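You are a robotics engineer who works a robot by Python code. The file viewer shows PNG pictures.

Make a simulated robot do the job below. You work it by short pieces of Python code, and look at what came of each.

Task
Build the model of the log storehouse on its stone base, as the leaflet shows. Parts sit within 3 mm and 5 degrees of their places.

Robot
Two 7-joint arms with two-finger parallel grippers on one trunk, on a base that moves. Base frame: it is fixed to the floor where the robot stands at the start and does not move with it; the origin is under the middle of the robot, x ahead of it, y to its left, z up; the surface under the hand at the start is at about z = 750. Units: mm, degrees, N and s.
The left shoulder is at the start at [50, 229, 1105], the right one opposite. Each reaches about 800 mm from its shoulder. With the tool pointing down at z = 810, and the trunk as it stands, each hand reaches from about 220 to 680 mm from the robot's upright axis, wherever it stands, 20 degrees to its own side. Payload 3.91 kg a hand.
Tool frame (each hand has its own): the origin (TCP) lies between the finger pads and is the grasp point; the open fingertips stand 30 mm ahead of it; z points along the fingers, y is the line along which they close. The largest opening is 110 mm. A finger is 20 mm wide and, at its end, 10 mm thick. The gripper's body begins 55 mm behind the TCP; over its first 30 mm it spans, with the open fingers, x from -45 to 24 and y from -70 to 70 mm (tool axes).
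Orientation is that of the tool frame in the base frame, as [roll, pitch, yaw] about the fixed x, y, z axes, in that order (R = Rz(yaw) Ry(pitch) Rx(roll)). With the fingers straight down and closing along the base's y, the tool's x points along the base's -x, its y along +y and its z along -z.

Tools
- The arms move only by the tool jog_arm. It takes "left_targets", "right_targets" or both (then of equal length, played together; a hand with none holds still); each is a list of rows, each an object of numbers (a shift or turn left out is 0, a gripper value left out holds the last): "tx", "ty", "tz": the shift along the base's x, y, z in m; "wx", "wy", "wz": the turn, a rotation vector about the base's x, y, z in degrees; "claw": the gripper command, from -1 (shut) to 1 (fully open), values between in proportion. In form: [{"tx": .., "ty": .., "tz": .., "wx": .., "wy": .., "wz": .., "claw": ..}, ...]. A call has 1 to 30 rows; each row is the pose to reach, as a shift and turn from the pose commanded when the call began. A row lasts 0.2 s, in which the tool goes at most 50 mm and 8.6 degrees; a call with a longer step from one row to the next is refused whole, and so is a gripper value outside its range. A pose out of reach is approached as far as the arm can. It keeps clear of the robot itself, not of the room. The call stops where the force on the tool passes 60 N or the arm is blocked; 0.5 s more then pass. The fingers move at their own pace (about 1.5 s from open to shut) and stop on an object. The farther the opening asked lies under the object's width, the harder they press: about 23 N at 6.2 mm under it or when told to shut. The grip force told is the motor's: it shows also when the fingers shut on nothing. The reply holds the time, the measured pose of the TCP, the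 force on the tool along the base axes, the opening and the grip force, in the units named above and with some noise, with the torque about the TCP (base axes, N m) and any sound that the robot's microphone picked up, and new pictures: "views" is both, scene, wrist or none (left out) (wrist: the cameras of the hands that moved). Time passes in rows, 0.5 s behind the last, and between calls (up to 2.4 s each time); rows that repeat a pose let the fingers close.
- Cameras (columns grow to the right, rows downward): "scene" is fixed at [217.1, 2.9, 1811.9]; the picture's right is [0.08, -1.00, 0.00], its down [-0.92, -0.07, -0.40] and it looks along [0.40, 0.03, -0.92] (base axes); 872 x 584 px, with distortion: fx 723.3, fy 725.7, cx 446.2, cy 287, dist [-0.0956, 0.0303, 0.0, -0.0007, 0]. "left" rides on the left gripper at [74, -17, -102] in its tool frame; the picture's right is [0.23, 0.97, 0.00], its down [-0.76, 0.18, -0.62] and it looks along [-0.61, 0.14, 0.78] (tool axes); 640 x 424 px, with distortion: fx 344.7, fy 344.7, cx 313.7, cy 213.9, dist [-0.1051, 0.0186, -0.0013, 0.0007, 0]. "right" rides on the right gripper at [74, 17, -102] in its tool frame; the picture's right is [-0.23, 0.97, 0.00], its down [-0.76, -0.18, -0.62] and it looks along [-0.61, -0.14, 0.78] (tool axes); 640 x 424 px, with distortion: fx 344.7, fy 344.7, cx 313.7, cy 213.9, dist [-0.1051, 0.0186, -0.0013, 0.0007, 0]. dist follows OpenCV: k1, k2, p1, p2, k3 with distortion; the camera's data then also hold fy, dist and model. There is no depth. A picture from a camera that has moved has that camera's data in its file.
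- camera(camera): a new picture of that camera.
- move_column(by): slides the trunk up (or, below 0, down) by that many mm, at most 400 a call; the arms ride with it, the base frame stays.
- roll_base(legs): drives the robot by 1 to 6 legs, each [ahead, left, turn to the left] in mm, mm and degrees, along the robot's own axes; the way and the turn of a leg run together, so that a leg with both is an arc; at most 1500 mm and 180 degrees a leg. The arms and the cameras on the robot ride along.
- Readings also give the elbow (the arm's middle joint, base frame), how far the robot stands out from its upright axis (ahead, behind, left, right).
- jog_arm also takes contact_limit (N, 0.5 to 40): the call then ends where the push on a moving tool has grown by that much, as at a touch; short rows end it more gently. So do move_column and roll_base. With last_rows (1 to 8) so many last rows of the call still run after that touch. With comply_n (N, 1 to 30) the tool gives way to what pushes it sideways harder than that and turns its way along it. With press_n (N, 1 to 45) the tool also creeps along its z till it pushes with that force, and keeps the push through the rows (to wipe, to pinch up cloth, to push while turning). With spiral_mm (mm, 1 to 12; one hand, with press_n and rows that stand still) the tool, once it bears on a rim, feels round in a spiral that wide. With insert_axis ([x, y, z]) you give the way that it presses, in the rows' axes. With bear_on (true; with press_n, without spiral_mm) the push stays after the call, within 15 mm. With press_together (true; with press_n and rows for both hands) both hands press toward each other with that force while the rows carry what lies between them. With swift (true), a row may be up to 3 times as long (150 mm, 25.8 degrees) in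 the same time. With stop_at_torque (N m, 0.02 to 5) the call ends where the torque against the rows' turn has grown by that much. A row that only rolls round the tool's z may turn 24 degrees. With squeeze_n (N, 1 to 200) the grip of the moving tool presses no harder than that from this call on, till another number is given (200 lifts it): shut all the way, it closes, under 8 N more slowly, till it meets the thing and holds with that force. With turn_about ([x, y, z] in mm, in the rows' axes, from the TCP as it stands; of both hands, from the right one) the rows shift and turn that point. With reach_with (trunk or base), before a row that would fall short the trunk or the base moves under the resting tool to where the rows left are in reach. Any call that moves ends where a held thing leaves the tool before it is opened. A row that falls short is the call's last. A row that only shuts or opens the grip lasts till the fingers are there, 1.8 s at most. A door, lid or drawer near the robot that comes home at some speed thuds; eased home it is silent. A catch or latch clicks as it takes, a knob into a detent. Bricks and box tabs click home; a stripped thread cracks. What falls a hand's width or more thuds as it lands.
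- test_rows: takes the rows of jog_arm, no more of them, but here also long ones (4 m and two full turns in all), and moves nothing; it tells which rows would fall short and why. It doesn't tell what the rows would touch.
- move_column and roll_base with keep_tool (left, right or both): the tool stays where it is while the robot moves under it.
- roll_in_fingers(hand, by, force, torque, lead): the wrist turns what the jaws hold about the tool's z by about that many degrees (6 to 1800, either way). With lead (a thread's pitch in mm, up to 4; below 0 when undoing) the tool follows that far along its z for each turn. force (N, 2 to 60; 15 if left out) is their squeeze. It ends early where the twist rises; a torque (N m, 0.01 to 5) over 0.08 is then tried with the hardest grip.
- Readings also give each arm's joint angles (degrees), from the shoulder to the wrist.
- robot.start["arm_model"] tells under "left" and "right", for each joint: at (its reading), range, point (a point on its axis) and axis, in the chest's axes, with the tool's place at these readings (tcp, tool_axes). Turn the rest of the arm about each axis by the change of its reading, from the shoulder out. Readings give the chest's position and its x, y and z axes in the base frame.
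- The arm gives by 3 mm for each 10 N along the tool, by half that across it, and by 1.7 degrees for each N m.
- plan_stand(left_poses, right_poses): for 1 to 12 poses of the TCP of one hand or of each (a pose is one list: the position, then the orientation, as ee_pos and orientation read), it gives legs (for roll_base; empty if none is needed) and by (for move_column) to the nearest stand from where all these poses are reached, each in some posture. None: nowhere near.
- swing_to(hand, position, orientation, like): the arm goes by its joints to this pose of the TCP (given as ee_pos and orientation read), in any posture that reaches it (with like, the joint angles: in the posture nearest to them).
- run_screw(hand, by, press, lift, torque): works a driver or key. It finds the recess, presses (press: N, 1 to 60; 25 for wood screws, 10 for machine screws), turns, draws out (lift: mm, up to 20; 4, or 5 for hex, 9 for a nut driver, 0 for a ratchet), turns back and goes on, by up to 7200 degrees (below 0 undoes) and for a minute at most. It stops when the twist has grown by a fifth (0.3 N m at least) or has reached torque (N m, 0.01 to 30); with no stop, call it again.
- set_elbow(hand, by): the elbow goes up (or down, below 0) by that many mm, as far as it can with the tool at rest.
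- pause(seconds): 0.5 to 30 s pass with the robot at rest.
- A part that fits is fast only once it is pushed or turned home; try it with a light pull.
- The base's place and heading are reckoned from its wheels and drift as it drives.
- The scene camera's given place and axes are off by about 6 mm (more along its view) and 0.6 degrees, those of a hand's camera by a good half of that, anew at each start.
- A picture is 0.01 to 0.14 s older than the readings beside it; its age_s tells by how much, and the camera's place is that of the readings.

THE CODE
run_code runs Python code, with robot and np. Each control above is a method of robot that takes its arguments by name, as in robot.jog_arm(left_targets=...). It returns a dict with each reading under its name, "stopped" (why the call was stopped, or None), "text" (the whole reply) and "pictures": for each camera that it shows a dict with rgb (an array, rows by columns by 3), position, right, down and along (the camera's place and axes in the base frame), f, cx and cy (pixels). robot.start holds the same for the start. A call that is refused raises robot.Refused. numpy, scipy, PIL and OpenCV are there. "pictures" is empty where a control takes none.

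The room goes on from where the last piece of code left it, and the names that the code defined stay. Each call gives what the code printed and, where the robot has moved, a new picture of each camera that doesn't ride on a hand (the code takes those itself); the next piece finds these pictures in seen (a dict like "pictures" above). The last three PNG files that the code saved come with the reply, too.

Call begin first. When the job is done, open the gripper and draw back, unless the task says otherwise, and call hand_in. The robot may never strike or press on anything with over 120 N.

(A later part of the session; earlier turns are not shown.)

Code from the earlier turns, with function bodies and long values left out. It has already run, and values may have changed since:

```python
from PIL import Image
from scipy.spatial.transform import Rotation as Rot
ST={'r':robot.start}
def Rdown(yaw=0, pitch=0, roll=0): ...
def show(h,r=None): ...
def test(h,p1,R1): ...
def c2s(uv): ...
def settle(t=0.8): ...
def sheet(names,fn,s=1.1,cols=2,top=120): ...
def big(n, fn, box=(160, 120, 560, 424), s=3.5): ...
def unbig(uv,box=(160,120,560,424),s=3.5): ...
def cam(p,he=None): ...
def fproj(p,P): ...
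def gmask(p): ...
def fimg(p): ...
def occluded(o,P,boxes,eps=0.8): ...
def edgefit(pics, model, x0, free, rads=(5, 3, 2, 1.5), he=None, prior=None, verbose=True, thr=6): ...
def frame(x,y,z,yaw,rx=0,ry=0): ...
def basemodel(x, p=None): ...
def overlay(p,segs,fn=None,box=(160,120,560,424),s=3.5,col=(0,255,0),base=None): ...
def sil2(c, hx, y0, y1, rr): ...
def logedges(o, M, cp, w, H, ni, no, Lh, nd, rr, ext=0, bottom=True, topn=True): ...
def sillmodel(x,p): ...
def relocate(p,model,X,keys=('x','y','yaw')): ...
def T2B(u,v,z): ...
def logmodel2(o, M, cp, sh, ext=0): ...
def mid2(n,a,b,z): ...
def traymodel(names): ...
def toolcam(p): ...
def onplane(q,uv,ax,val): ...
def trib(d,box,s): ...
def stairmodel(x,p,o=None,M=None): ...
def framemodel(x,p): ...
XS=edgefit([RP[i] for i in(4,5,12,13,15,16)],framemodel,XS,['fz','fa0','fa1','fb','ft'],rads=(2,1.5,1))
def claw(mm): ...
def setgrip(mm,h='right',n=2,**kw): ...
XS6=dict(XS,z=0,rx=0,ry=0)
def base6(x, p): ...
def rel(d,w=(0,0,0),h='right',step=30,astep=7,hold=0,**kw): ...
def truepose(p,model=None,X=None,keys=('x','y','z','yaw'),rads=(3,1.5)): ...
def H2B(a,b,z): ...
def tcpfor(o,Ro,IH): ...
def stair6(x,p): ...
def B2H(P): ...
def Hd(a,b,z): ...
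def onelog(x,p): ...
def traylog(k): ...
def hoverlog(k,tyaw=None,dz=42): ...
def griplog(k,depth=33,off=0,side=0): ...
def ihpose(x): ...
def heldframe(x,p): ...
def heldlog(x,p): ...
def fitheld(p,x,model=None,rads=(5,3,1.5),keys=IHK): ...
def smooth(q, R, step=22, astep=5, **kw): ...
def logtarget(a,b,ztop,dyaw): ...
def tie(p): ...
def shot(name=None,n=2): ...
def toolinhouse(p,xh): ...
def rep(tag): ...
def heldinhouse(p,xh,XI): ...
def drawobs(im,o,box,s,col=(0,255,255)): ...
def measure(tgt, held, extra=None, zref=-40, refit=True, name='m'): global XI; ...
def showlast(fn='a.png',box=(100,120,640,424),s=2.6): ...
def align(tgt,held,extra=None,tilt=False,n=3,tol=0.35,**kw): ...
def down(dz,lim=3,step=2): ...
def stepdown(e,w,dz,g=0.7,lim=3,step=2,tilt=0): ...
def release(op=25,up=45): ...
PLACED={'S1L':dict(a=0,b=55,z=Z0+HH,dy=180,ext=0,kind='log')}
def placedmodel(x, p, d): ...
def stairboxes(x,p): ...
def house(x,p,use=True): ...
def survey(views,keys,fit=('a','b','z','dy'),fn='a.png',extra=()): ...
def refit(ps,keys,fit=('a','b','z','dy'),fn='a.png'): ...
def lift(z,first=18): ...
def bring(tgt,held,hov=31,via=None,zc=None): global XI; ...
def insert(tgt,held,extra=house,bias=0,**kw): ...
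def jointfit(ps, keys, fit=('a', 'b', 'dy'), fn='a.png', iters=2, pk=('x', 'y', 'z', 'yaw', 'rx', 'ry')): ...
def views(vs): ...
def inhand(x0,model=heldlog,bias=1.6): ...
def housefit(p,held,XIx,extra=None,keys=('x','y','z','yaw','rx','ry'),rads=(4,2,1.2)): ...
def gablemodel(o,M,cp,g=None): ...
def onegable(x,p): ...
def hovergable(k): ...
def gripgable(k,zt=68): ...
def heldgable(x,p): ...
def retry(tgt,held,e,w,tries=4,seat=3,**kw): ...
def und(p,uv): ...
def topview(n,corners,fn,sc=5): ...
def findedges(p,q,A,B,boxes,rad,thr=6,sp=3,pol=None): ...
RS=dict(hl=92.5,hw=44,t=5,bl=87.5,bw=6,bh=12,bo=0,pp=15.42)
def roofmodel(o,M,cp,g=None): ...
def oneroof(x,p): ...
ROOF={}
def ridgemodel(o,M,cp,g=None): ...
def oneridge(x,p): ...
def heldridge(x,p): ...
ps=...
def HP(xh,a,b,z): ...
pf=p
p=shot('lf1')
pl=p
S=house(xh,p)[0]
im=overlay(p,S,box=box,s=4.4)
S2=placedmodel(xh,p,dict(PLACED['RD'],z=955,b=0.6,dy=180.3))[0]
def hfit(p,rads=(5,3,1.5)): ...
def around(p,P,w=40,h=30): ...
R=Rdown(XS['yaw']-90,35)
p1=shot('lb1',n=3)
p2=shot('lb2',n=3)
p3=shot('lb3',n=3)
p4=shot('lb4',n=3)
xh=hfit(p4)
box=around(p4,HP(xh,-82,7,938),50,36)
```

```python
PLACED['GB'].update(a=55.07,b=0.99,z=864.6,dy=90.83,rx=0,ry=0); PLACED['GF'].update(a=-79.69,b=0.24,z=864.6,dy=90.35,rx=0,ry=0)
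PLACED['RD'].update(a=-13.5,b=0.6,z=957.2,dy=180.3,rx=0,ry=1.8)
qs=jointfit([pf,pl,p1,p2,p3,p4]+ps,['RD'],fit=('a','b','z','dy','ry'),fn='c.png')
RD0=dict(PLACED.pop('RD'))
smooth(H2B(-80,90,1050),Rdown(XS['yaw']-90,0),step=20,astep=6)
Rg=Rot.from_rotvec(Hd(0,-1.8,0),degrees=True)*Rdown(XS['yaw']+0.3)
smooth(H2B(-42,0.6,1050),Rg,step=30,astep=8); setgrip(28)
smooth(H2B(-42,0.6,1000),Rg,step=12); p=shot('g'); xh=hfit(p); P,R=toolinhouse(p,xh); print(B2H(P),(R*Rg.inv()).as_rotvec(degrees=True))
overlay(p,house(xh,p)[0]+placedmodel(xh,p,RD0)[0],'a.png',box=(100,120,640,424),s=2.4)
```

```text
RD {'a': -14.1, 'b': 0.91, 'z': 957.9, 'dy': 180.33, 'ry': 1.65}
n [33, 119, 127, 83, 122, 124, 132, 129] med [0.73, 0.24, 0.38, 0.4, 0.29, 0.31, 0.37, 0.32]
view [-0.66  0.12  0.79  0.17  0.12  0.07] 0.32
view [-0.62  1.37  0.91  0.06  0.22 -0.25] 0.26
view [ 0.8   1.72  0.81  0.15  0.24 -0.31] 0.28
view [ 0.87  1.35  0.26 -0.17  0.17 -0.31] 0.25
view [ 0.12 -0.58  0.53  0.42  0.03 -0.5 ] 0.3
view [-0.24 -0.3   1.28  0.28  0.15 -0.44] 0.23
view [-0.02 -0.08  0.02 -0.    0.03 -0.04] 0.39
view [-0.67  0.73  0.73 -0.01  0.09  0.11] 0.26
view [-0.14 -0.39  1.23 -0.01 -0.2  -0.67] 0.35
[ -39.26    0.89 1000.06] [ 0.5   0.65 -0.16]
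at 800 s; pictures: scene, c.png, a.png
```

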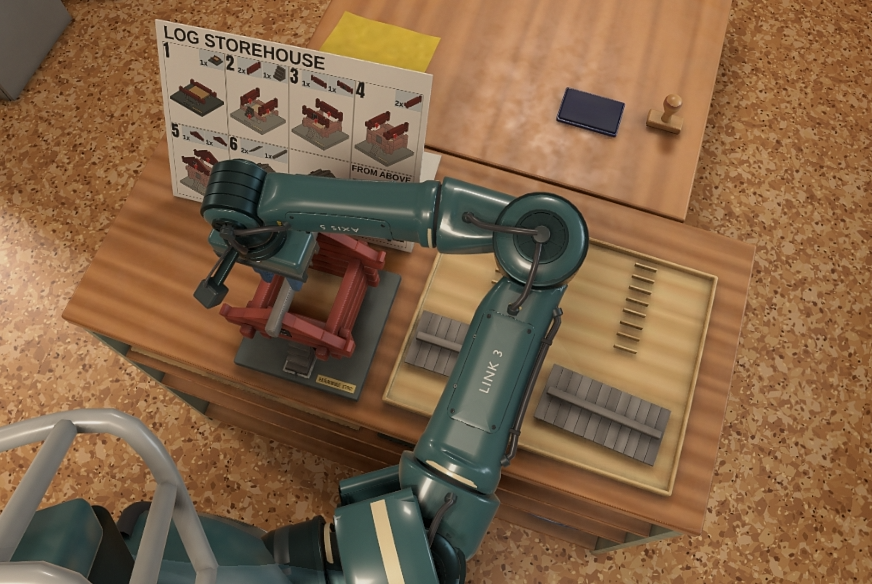

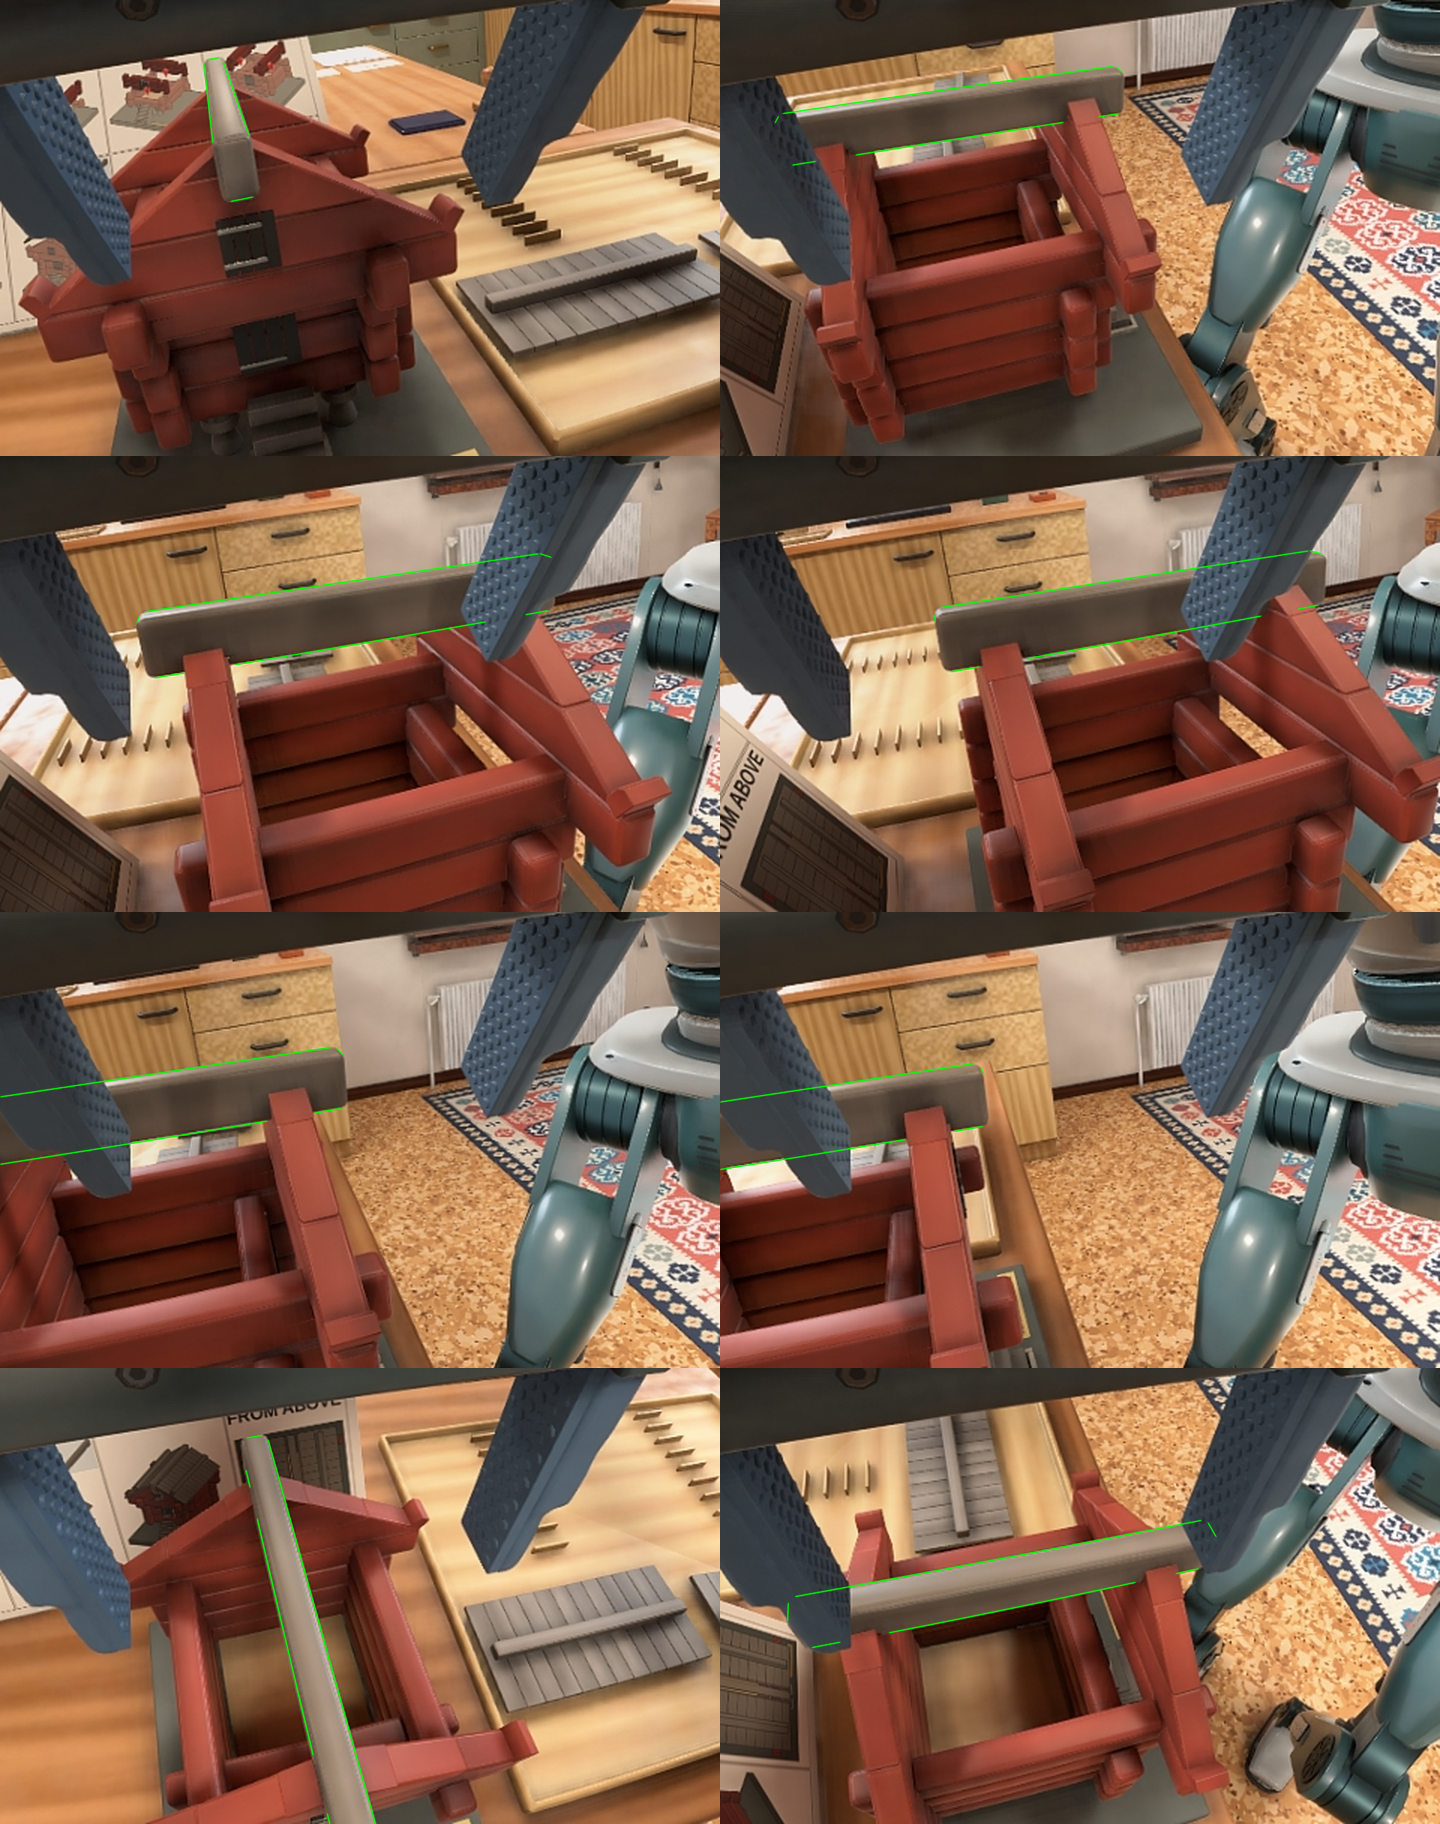

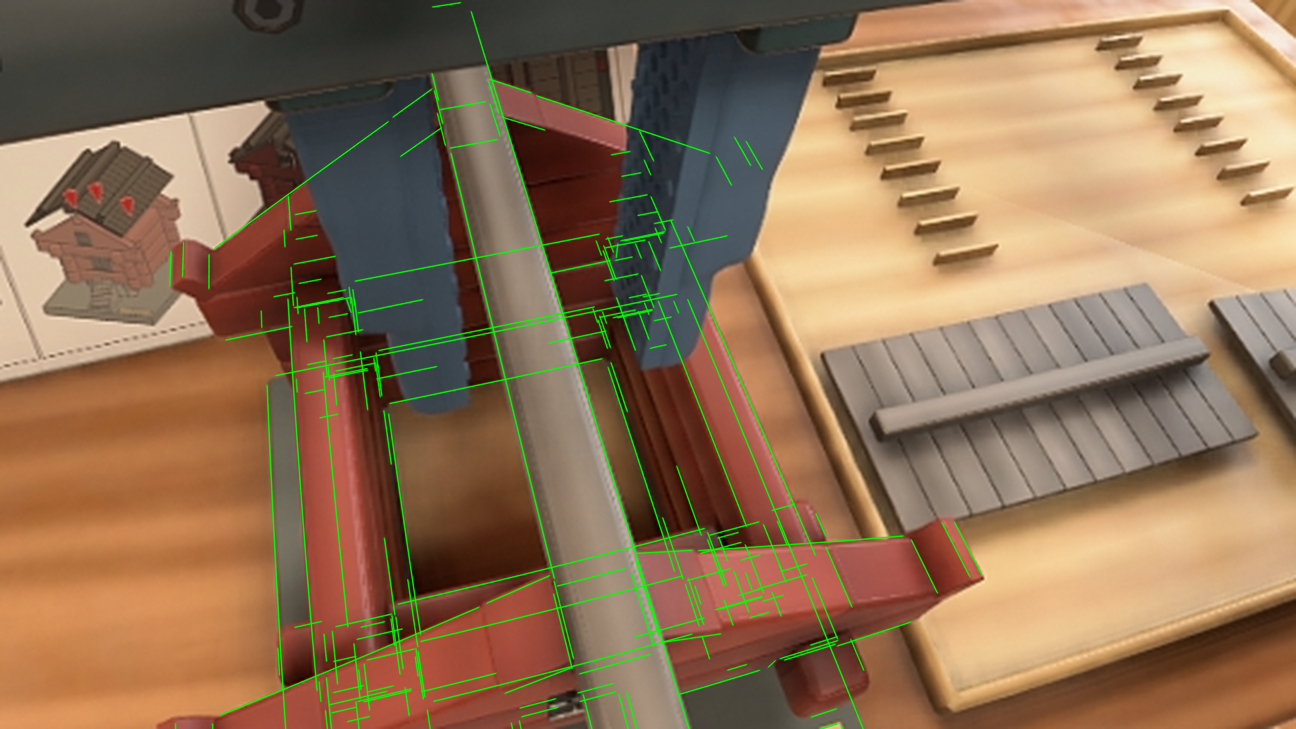

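```python
def where(name='w'):
    p=shot(name); xh=edgefit([p],house,XS6,['x','y','z','yaw'],rads=(4,2),prior={'z':2},verbose=False); xh=edgefit([p],house,xh,['x','y','z','yaw','rx','ry'],rads=(2,1.2),prior={'rx':0.15,'ry':0.15,'z':1},verbose=False)
    P,R=toolinhouse(p,xh); p['xh']=xh; w=(Rot.from_euler('z',-XS['yaw'],degrees=True)*R*Rdown(0).inv()).as_rotvec(degrees=True)
    print('tool in house',B2H(P),'rot',w,'med',np.median(np.abs(edgefit.rs[0])).round(2)); return p,B2H(P),w
r=rel(Hd(-1.5,-0.2,-29),step=5,contact_limit=3); print(r['stopped']); settle()
p,T0,w0=where(); overlay(p,house(p['xh'],p)[0]+placedmodel(p['xh'],p,RD0)[0],'a.png',box=(100,120,640,424),s=2.4)
```

```text
None
tool in house [-42.06   0.46 971.34] rot [ 0.59 -1.25 -0.06] med 0.22
at 803 s; pictures: scene, a.png
```

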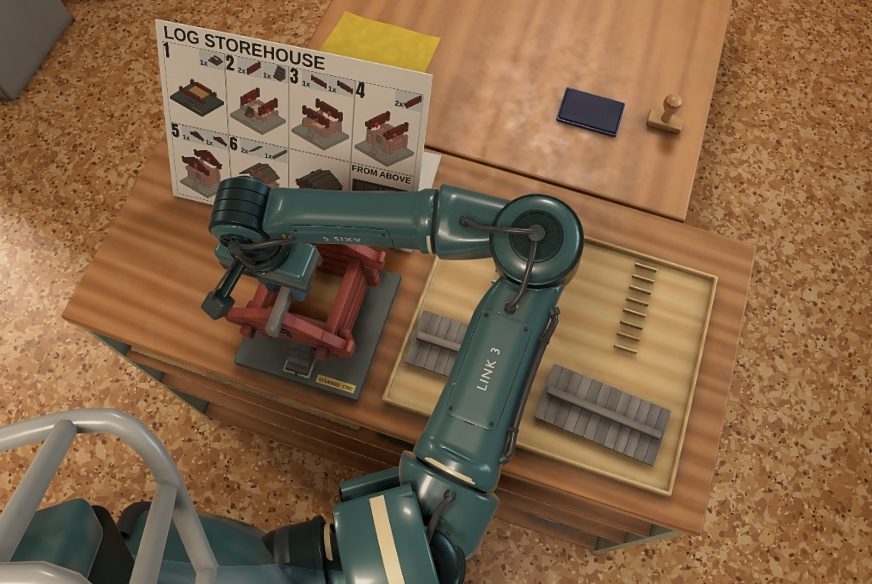

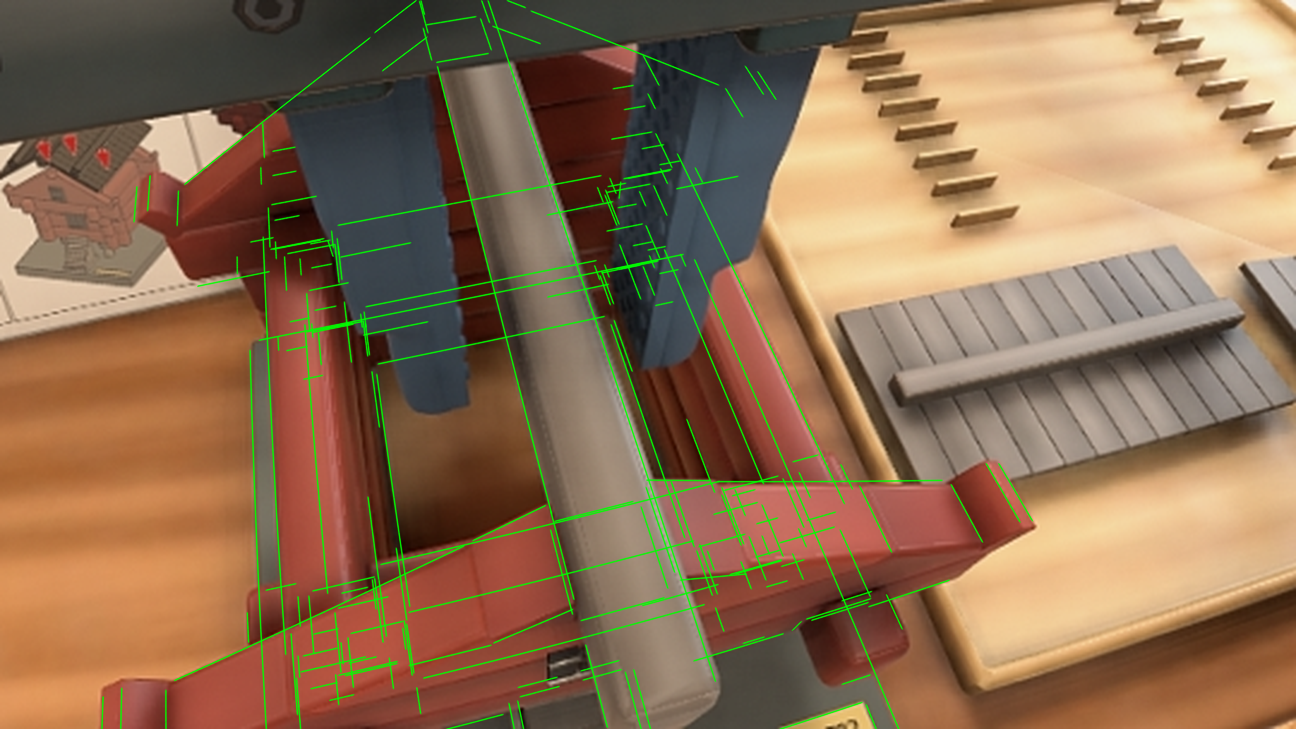

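```python
setgrip(17); setgrip(0); settle(0.5); show('right')
p,T0,w0=where()
r=rel(Hd(1.6,0,2.2),step=1.0,contact_limit=4); print(r['stopped']); settle(); show('right')
p,T1,w1=where(); print(T1-T0,w1-w0)
overlay(p,house(p['xh'],p)[0]+placedmodel(p['xh'],p,RD0)[0],'a.png',box=(100,120,640,424),s=2.4)
```

```text
right pos [560.9, 232.5, 972.7] ori [179.9, 1.7, 166.7] F [0.3, 0.5, 0.1] T [0.01, -0.01, -0.04] open 13.0 grip 22.9 stop None t 804.6
tool in house [-42.69   0.   971.38] rot [ 0.43 -1.45  0.75] med 0.32
None
right pos [563.8, 231.4, 973.1] ori [179.9, 1.7, 166.7] F [0.0, -0.5, -0.3] T [0.01, 0.0, 0.03] open 13.0 grip 23.2 stop None t 806.3
tool in house [-41.25  -0.82 972.94] rot [ 0.59 -1.62  0.78] med 0.29
[ 1.44 -0.82  1.57] [ 0.16 -0.17  0.03]
at 806 s; pictures: scene, a.png
```

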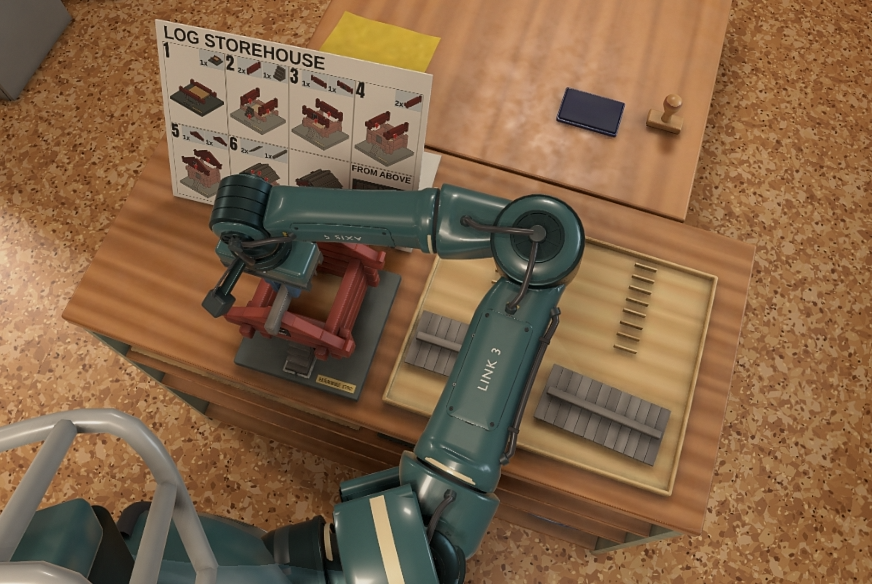

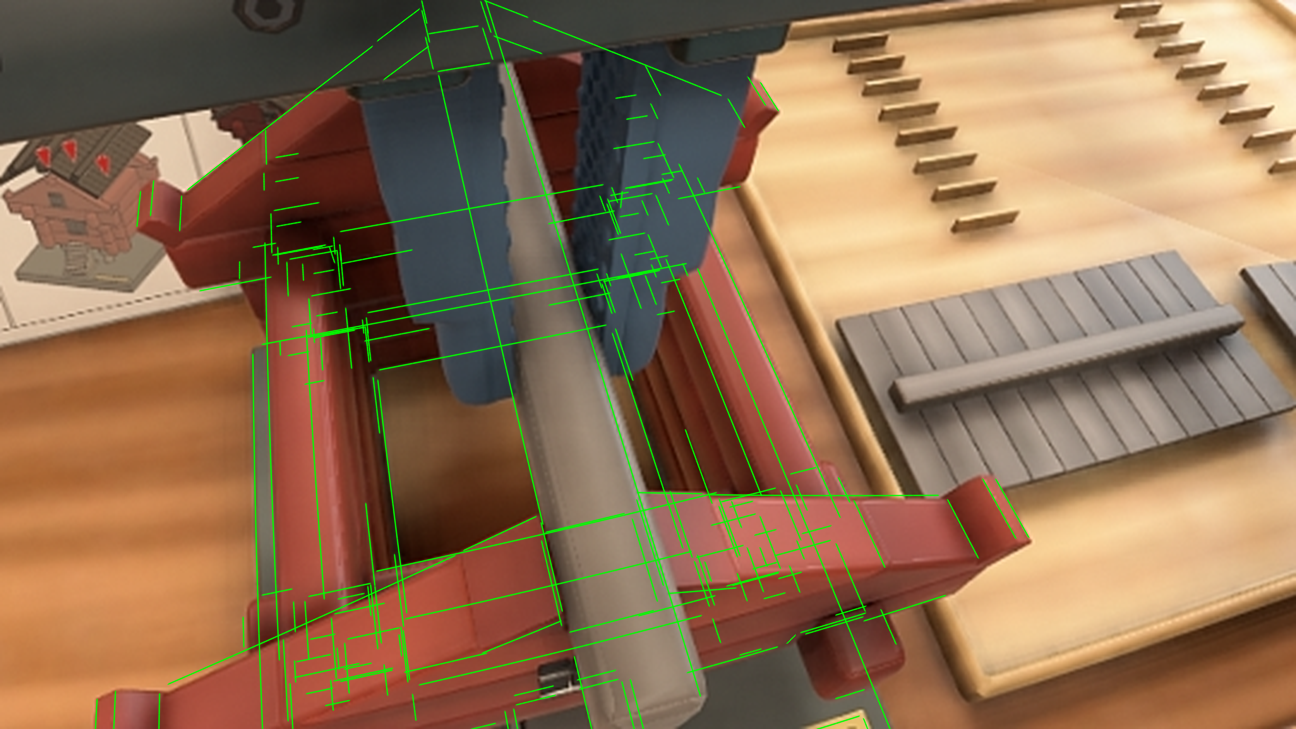

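```python
r=rel(Hd(1.15,0.8,-1.15),Hd(0,1.7,0),step=0.6,astep=0.4,contact_limit=2.5); print(r['stopped']); settle(); show('right')
p,T2,w2=where(); print(T2-T0,w2-w0)
if not r['stopped']:
    r=rel(Hd(0,0,-5),step=0.8,contact_limit=2.5); print(r['stopped']); settle(); show('right')
    p,T2,w2=where(); print(T2-T0,w2-w0)
overlay(p,house(p['xh'],p)[0]+placedmodel(p['xh'],p,dict(RD0,a=-12.5,z=955.7,ry=0))[0],'a.png',box=(100,120,640,424),s=2.4)
```

```text
stopped in row 5 (right hand): the force on the tool changed by as much as was asked; the commanded pose now lies on the row's line, as far along as the tool got
right pos [564.2, 232.7, 973.6] ori [-179.9, 0.9, 166.8] F [-0.6, -0.9, -0.1] T [0.0, -0.01, 0.03] open 13.0 grip 23.0 stop None t 808.9
tool in house [-40.64   0.44 973.05] rot [ 0.2  -0.57  0.96] med 0.31
[2.05 0.43 1.67] [-0.23  0.88  0.21]
at 809 s; pictures: scene, a.png
```

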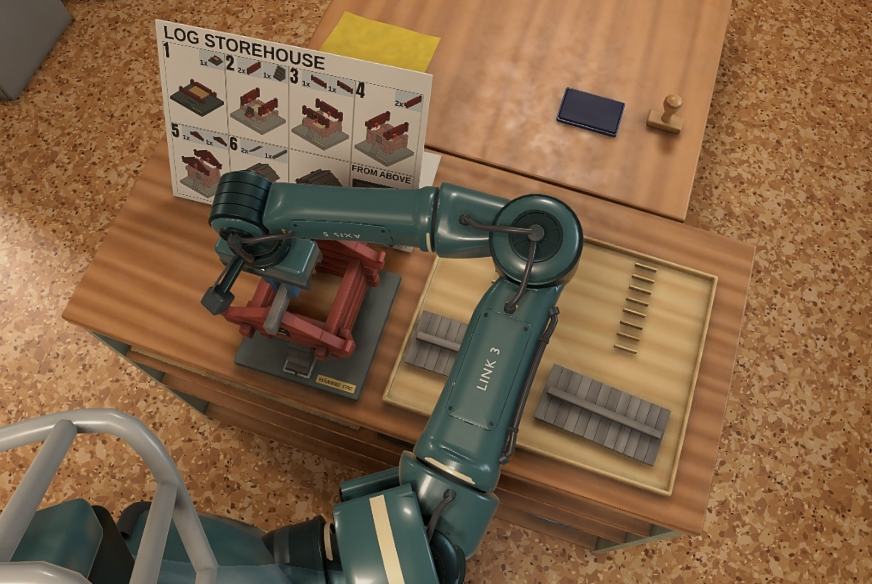

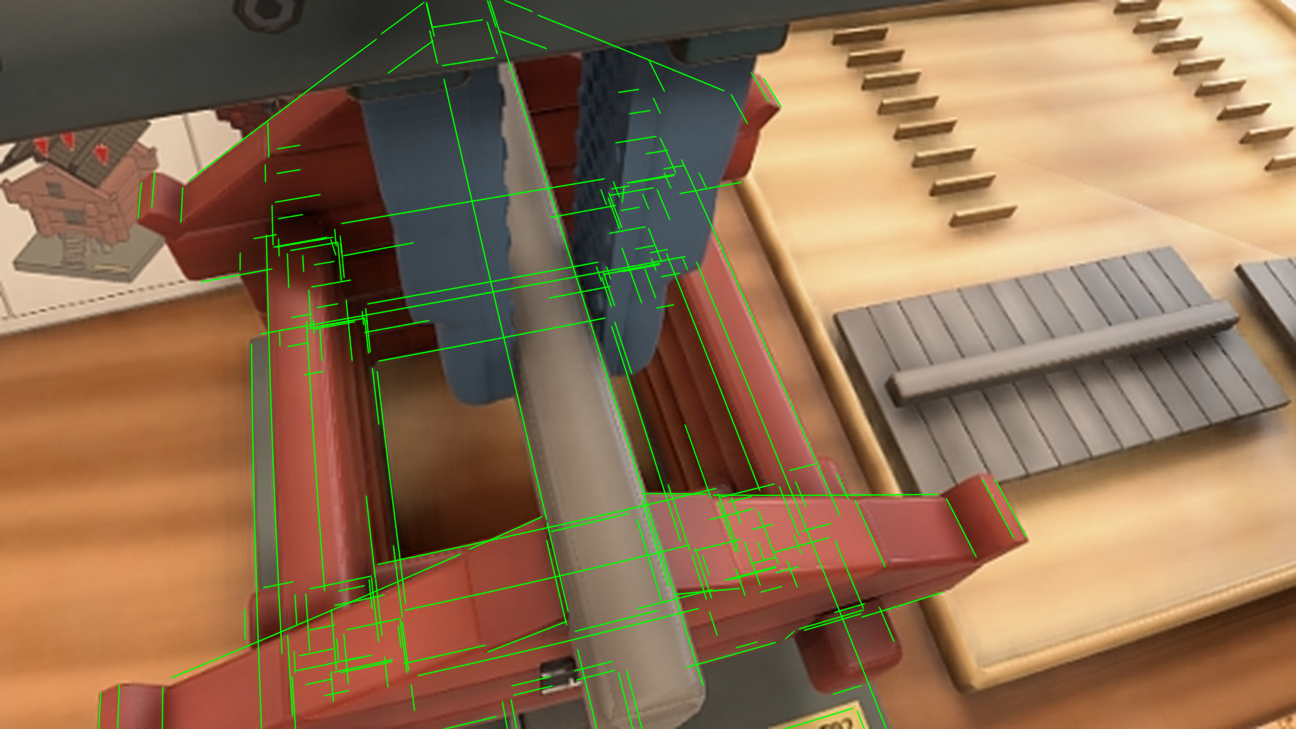

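```python
import cv2
def rect(p,a0,a1,z0,z1,b,s=20,gam=0.6,grid=2):
    A,Z=np.meshgrid(np.arange(a1,a0,-1/s),np.arange(z1,z0,-1/s)); xh=p['xh']; o,M=frame(xh['x'],xh['y'],800+xh['z'],xh['yaw'],xh['rx'],xh['ry'])
    P=o+np.stack([A,0*A+b,Z-800],-1).reshape(-1,3)@M.T; u=fproj(cam(p),P).astype(np.float32).reshape(A.shape+(2,))
    im=cv2.remap(p['rgb'],u[...,0],u[...,1],cv2.INTER_CUBIC); im=(255*(im/255.)**gam).astype(np.uint8).copy()
    for a in range(int(np.ceil(a0)),int(a1)+1):
        x=int((a1-a)*s); cv2.line(im,(x,0),(x,16 if a%5==0 else 8),(0,255,0),1)
        if a%5==0: cv2.putText(im,str(a),(x-14,32),0,0.5,(0,255,0),1); cv2.line(im,(x,im.shape[0]-20),(x,im.shape[0]),(0,255,0),1)
    for z in range(int(np.ceil(z0)),int(z1)+1):
        y=int((z1-z)*s); cv2.line(im,(0,y),(16 if z%5==0 else 8,y),(0,255,0),1)
        if z%5==0: cv2.putText(im,str(z),(20,y+5),0,0.5,(0,255,0),1)
    return im
Image.fromarray(np.vstack([rect(q,35,85,924,950,7.2) for q in (p1,p2)])).save('a.png')
Image.fromarray(np.vstack([rect(q,-112,-62,924,950,7.2) for q in (p3,p4)])).save('b.png')
```

```text
at 809 s; pictures: a.png, b.png
```

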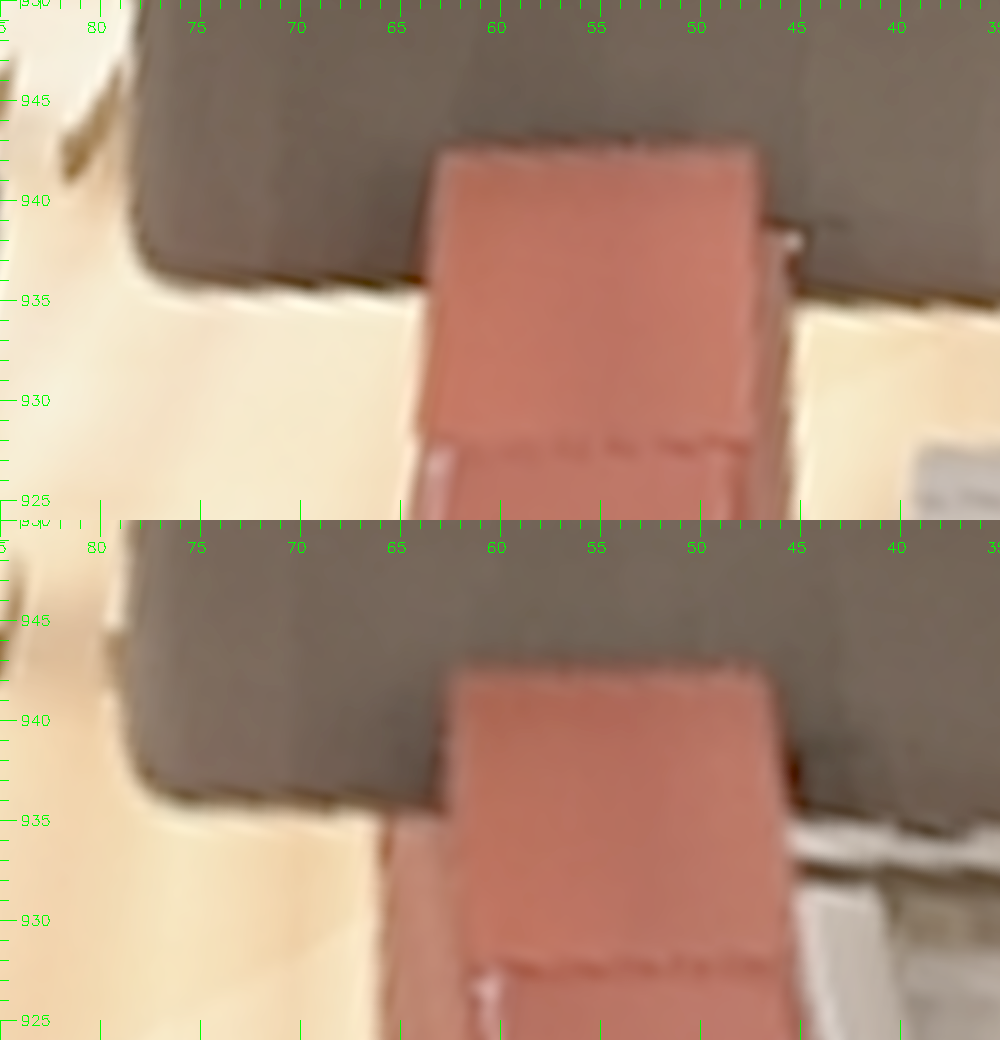

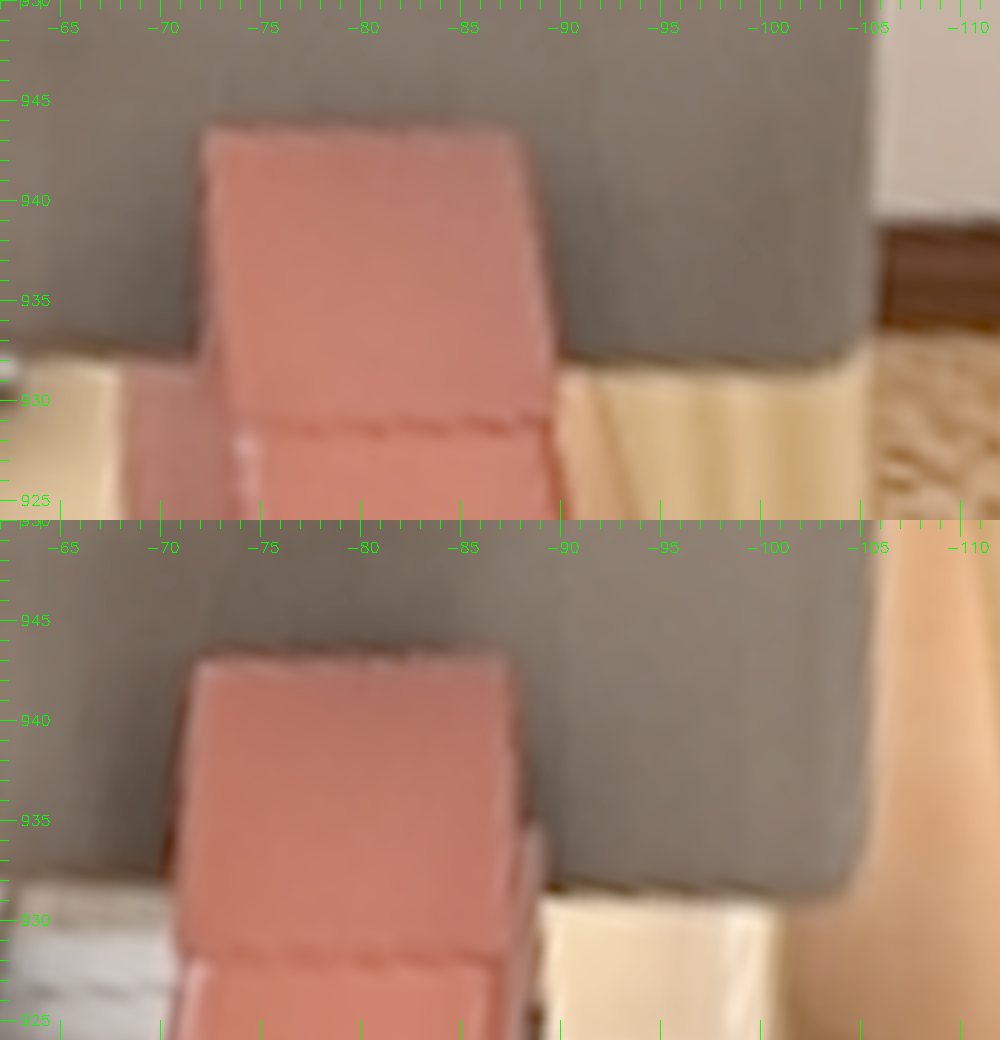

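```python
r=robot.pause(seconds=1.0); print(r['right_mean force'] if 'right_mean force' in r else r['right_force'], r['right_torque'])
r=rel(Hd(0.4,0,-2.0),Hd(0,0.6,0),step=0.5,astep=0.3,contact_limit=3); print(r['stopped']); settle(); r=ST['r']; print(r['right_mean force'],r['right_torque'])
p,T2,w2=where(); print(T2-T0,w2-w0)
overlay(p,house(p['xh'],p)[0]+placedmodel(p['xh'],p,dict(RD0,a=-12.5,z=955.7,ry=0))[0],'a.png',box=(100,120,640,424),s=2.4)
```

```text
[0.01, -0.23, -0.13] [-0.06, 0.02, 0.04]
None
[-0.15, 0.09, 2.22] [-0.03, -0.22, 0.01]
tool in house [-40.11   0.11 972.39] rot [0.51 0.2  0.7 ] med 0.27
[2.58 0.11 1.01] [ 0.08  1.65 -0.05]
at 812 s; pictures: scene, a.png
```

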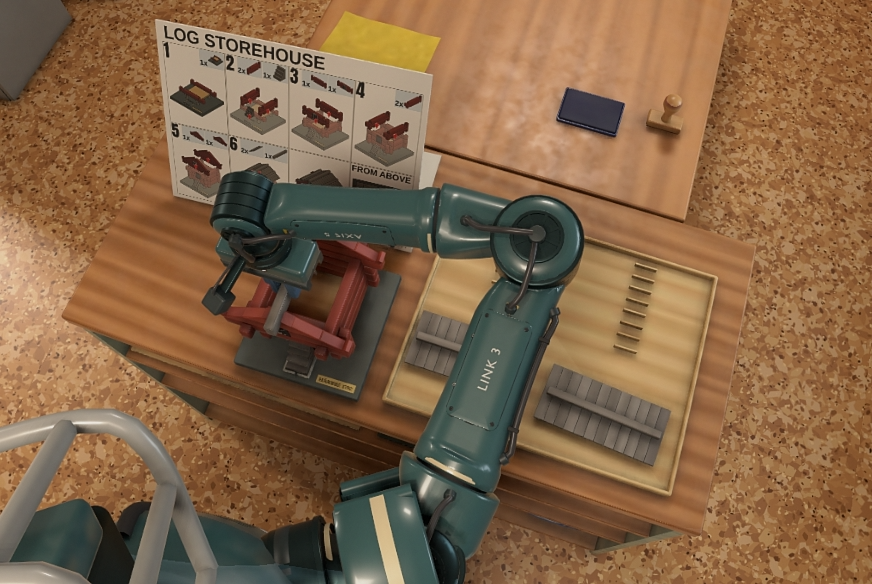

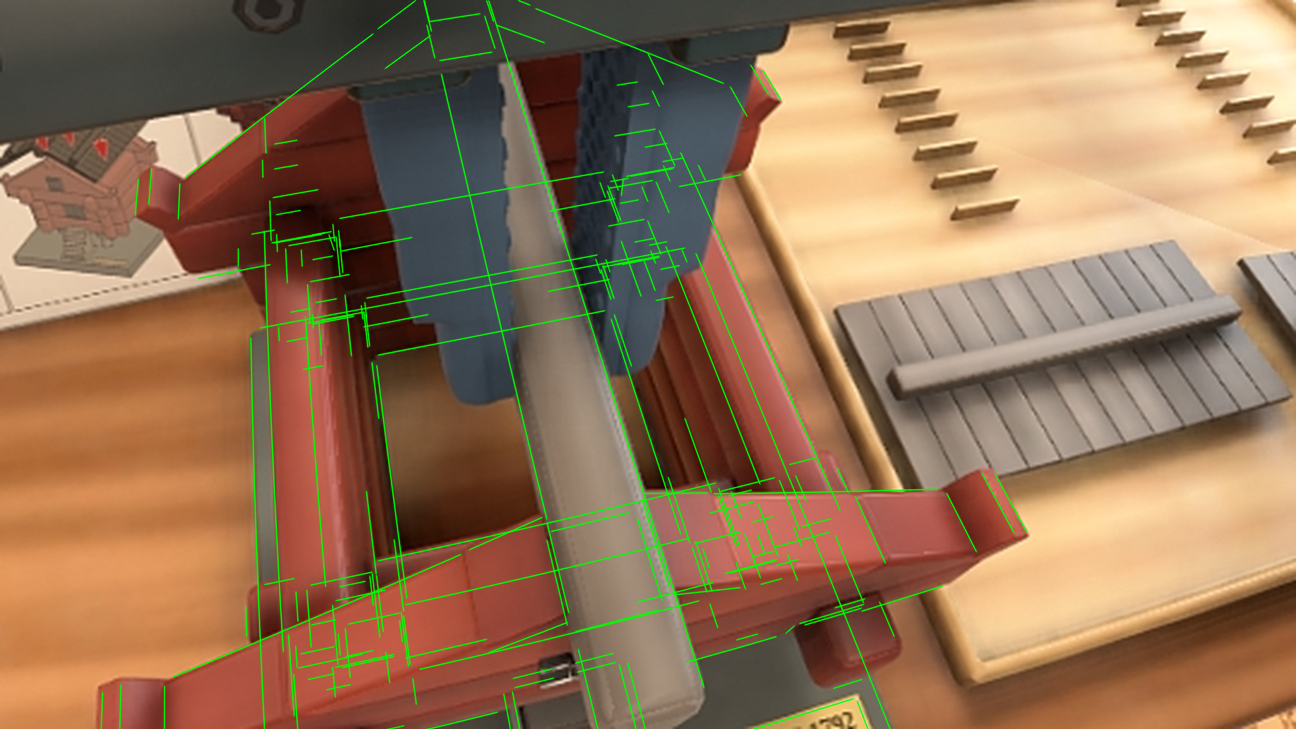

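```python
r=rel(Hd(0,0,0.8),step=0.5); settle(0.5); r=ST['r']; print(r['right_mean force'],r['right_torque'])
release(op=22,up=60)
def sideviews(alist=(20,52,-80,-115)):
    smooth(H2B(-20,40,1050),Rdown(XS['yaw']-45,0),step=30,astep=8); setgrip(100)
    smooth(H2B(alist[0],90,1050),Rdown(XS['yaw']-90,10),step=30,astep=8); R=Rdown(XS['yaw']-90,35); out=[]
    for a in alist:
        smooth(H2B(a,90,985),R,step=18,astep=5); q=shot('lb',n=3); hfit(q); out.append(q)
    return out
sv=sideviews()
Image.fromarray(np.hstack([np.vstack([rect(q,35,85,924,950,7.2,s=14) for q in sv[:2]]),np.vstack([rect(q,-112,-62,924,950,7.2,s=14) for q in sv[2:]])])).save('a.png')
```

```text
[-0.34, -0.19, 1.25] [-0.04, -0.12, 0.02]
view [ 1.03  2.49  1.38 -0.2   0.32 -0.41] 0.2
view [ 1.24  3.33  0.59 -0.3   0.24 -0.4 ] 0.2
view [ 0.7   0.01 -0.67  0.05  0.01 -0.69] 0.37
view [ 0.11  0.35  1.82  0.    0.09 -0.49] 0.2
at 834 s; pictures: scene, a.png
```

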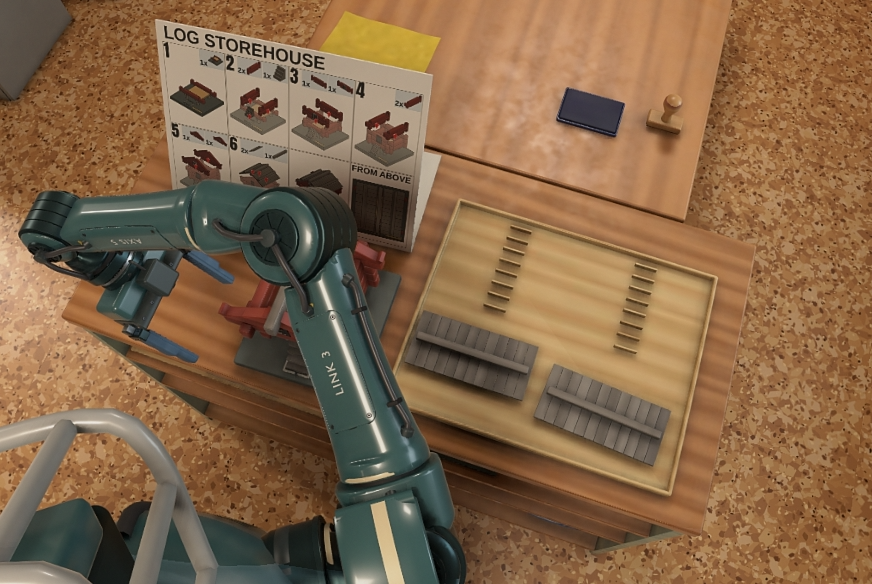

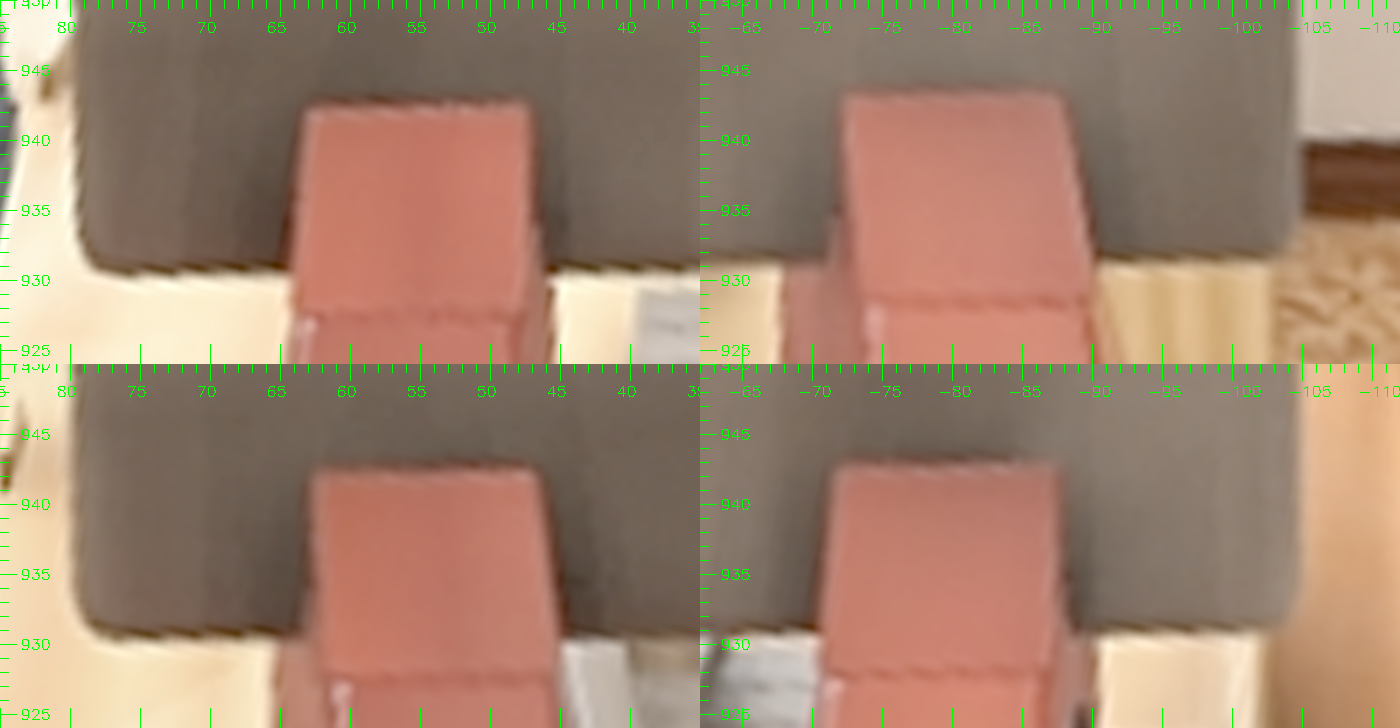

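```python
PLACED['RD']=dict(a=-12.5,b=0.6,z=956,dy=180.3,rx=0,ry=0,kind='ridge',ok=False)
smooth(H2B(-80,90,1060),Rdown(XS['yaw']-90,0),step=22,astep=6)
ps=views([(-90,0,-30,60,1060),(0,0,-70,0,1060)])
qs=jointfit(sv+ps,['RD'],fit=('a','b','z','dy','ry'),fn='c.png')
qs=jointfit(sv+ps,['GB','GF'],fit=('a','b','dy'),fn='c.png')
smooth(H2B(0,-230,1060),Rdown(XS['yaw']-92),step=35,astep=8)
rv=views([(-92,0,0,-205,900),(-92,0,0,-260,860)]); 
smooth(H2B(0,-260,900),Rdown(XS['yaw']-92)); rv+=views([(0,0,-50,-215,900),(0,20,-90,-230,860)])
xA=edgefit(rv,oneroof,dict(RS,**ROOF['A']),['x','y','z','yaw','hl','hw','pp','bw','bh','bo'],rads=(3,2,1.2))
ims=[overlay(q,oneroof(xA,q)[0],box=(0,110,640,424),s=1.2) for q in rv]; Image.fromarray(np.vstack([np.hstack(ims[:2]),np.hstack(ims[2:])])).save('a.png')
```

```text
RD {'a': -12.49, 'b': 0.97, 'z': 955.34, 'dy': 179.98, 'ry': -0.22}
n [129, 101, 124, 123, 121, 113] med [0.31, 0.3, 0.24, 0.24, 0.23, 0.61]
view [ 1.07  2.5   1.42 -0.26  0.32 -0.46] 0.23
view [ 1.09  3.07  0.37 -0.31  0.24 -0.39] 0.25
view [ 0.64  0.17 -0.62  0.07  0.07 -0.62] 0.31
view [ 0.08  0.26  1.73  0.02  0.1  -0.47] 0.23
view [-1.33  0.34  1.41 -0.28 -0.12 -0.02] 0.32
view [-0.32 -0.31  0.49 -0.16 -0.57 -0.58] 0.32
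GB {'a': 55.22, 'b': 0.86, 'dy': 90.73}
n [61, 75, 62, 32, 75, 111] med [0.27, 0.15, 0.42, 0.25, 0.3, 0.3]
GF {'a': -80.19, 'b': 0.75, 'dy': 90.13}
n [43, 43, 61, 65, 113, 168] med [1.19, 0.66, 0.39, 0.25, 0.5, 0.62]
view [ 1.09  2.49  1.39 -0.07  0.34 -0.52] 0.24
view [ 0.95  2.79  0.23 -0.19  0.19 -0.44] 0.2
view [ 0.74  0.74 -0.53 -0.08  0.23 -0.48] 0.23
view [ 0.12  0.11  1.66 -0.07  0.08 -0.41] 0.19
view [-1.33  0.15  1.03 -0.17 -0.16  0.01] 0.31
view [-0.19 -0.36  0.15 -0.18 -0.54 -0.45] 0.31
{'x': 547.77, 'y': -14.91, 'z': 766.26, 'yaw': 74.64, 'hl': 92.33, 'hw': 42.92, 'pp': 15.52, 'bw': 5.56, 'bh': 10.82, 'bo': 0.71}
n [306, 145, 359, 238] med [0.22, 0.8, 0.13, 0.33]
at 860 s; pictures: scene, c.png, a.png
```

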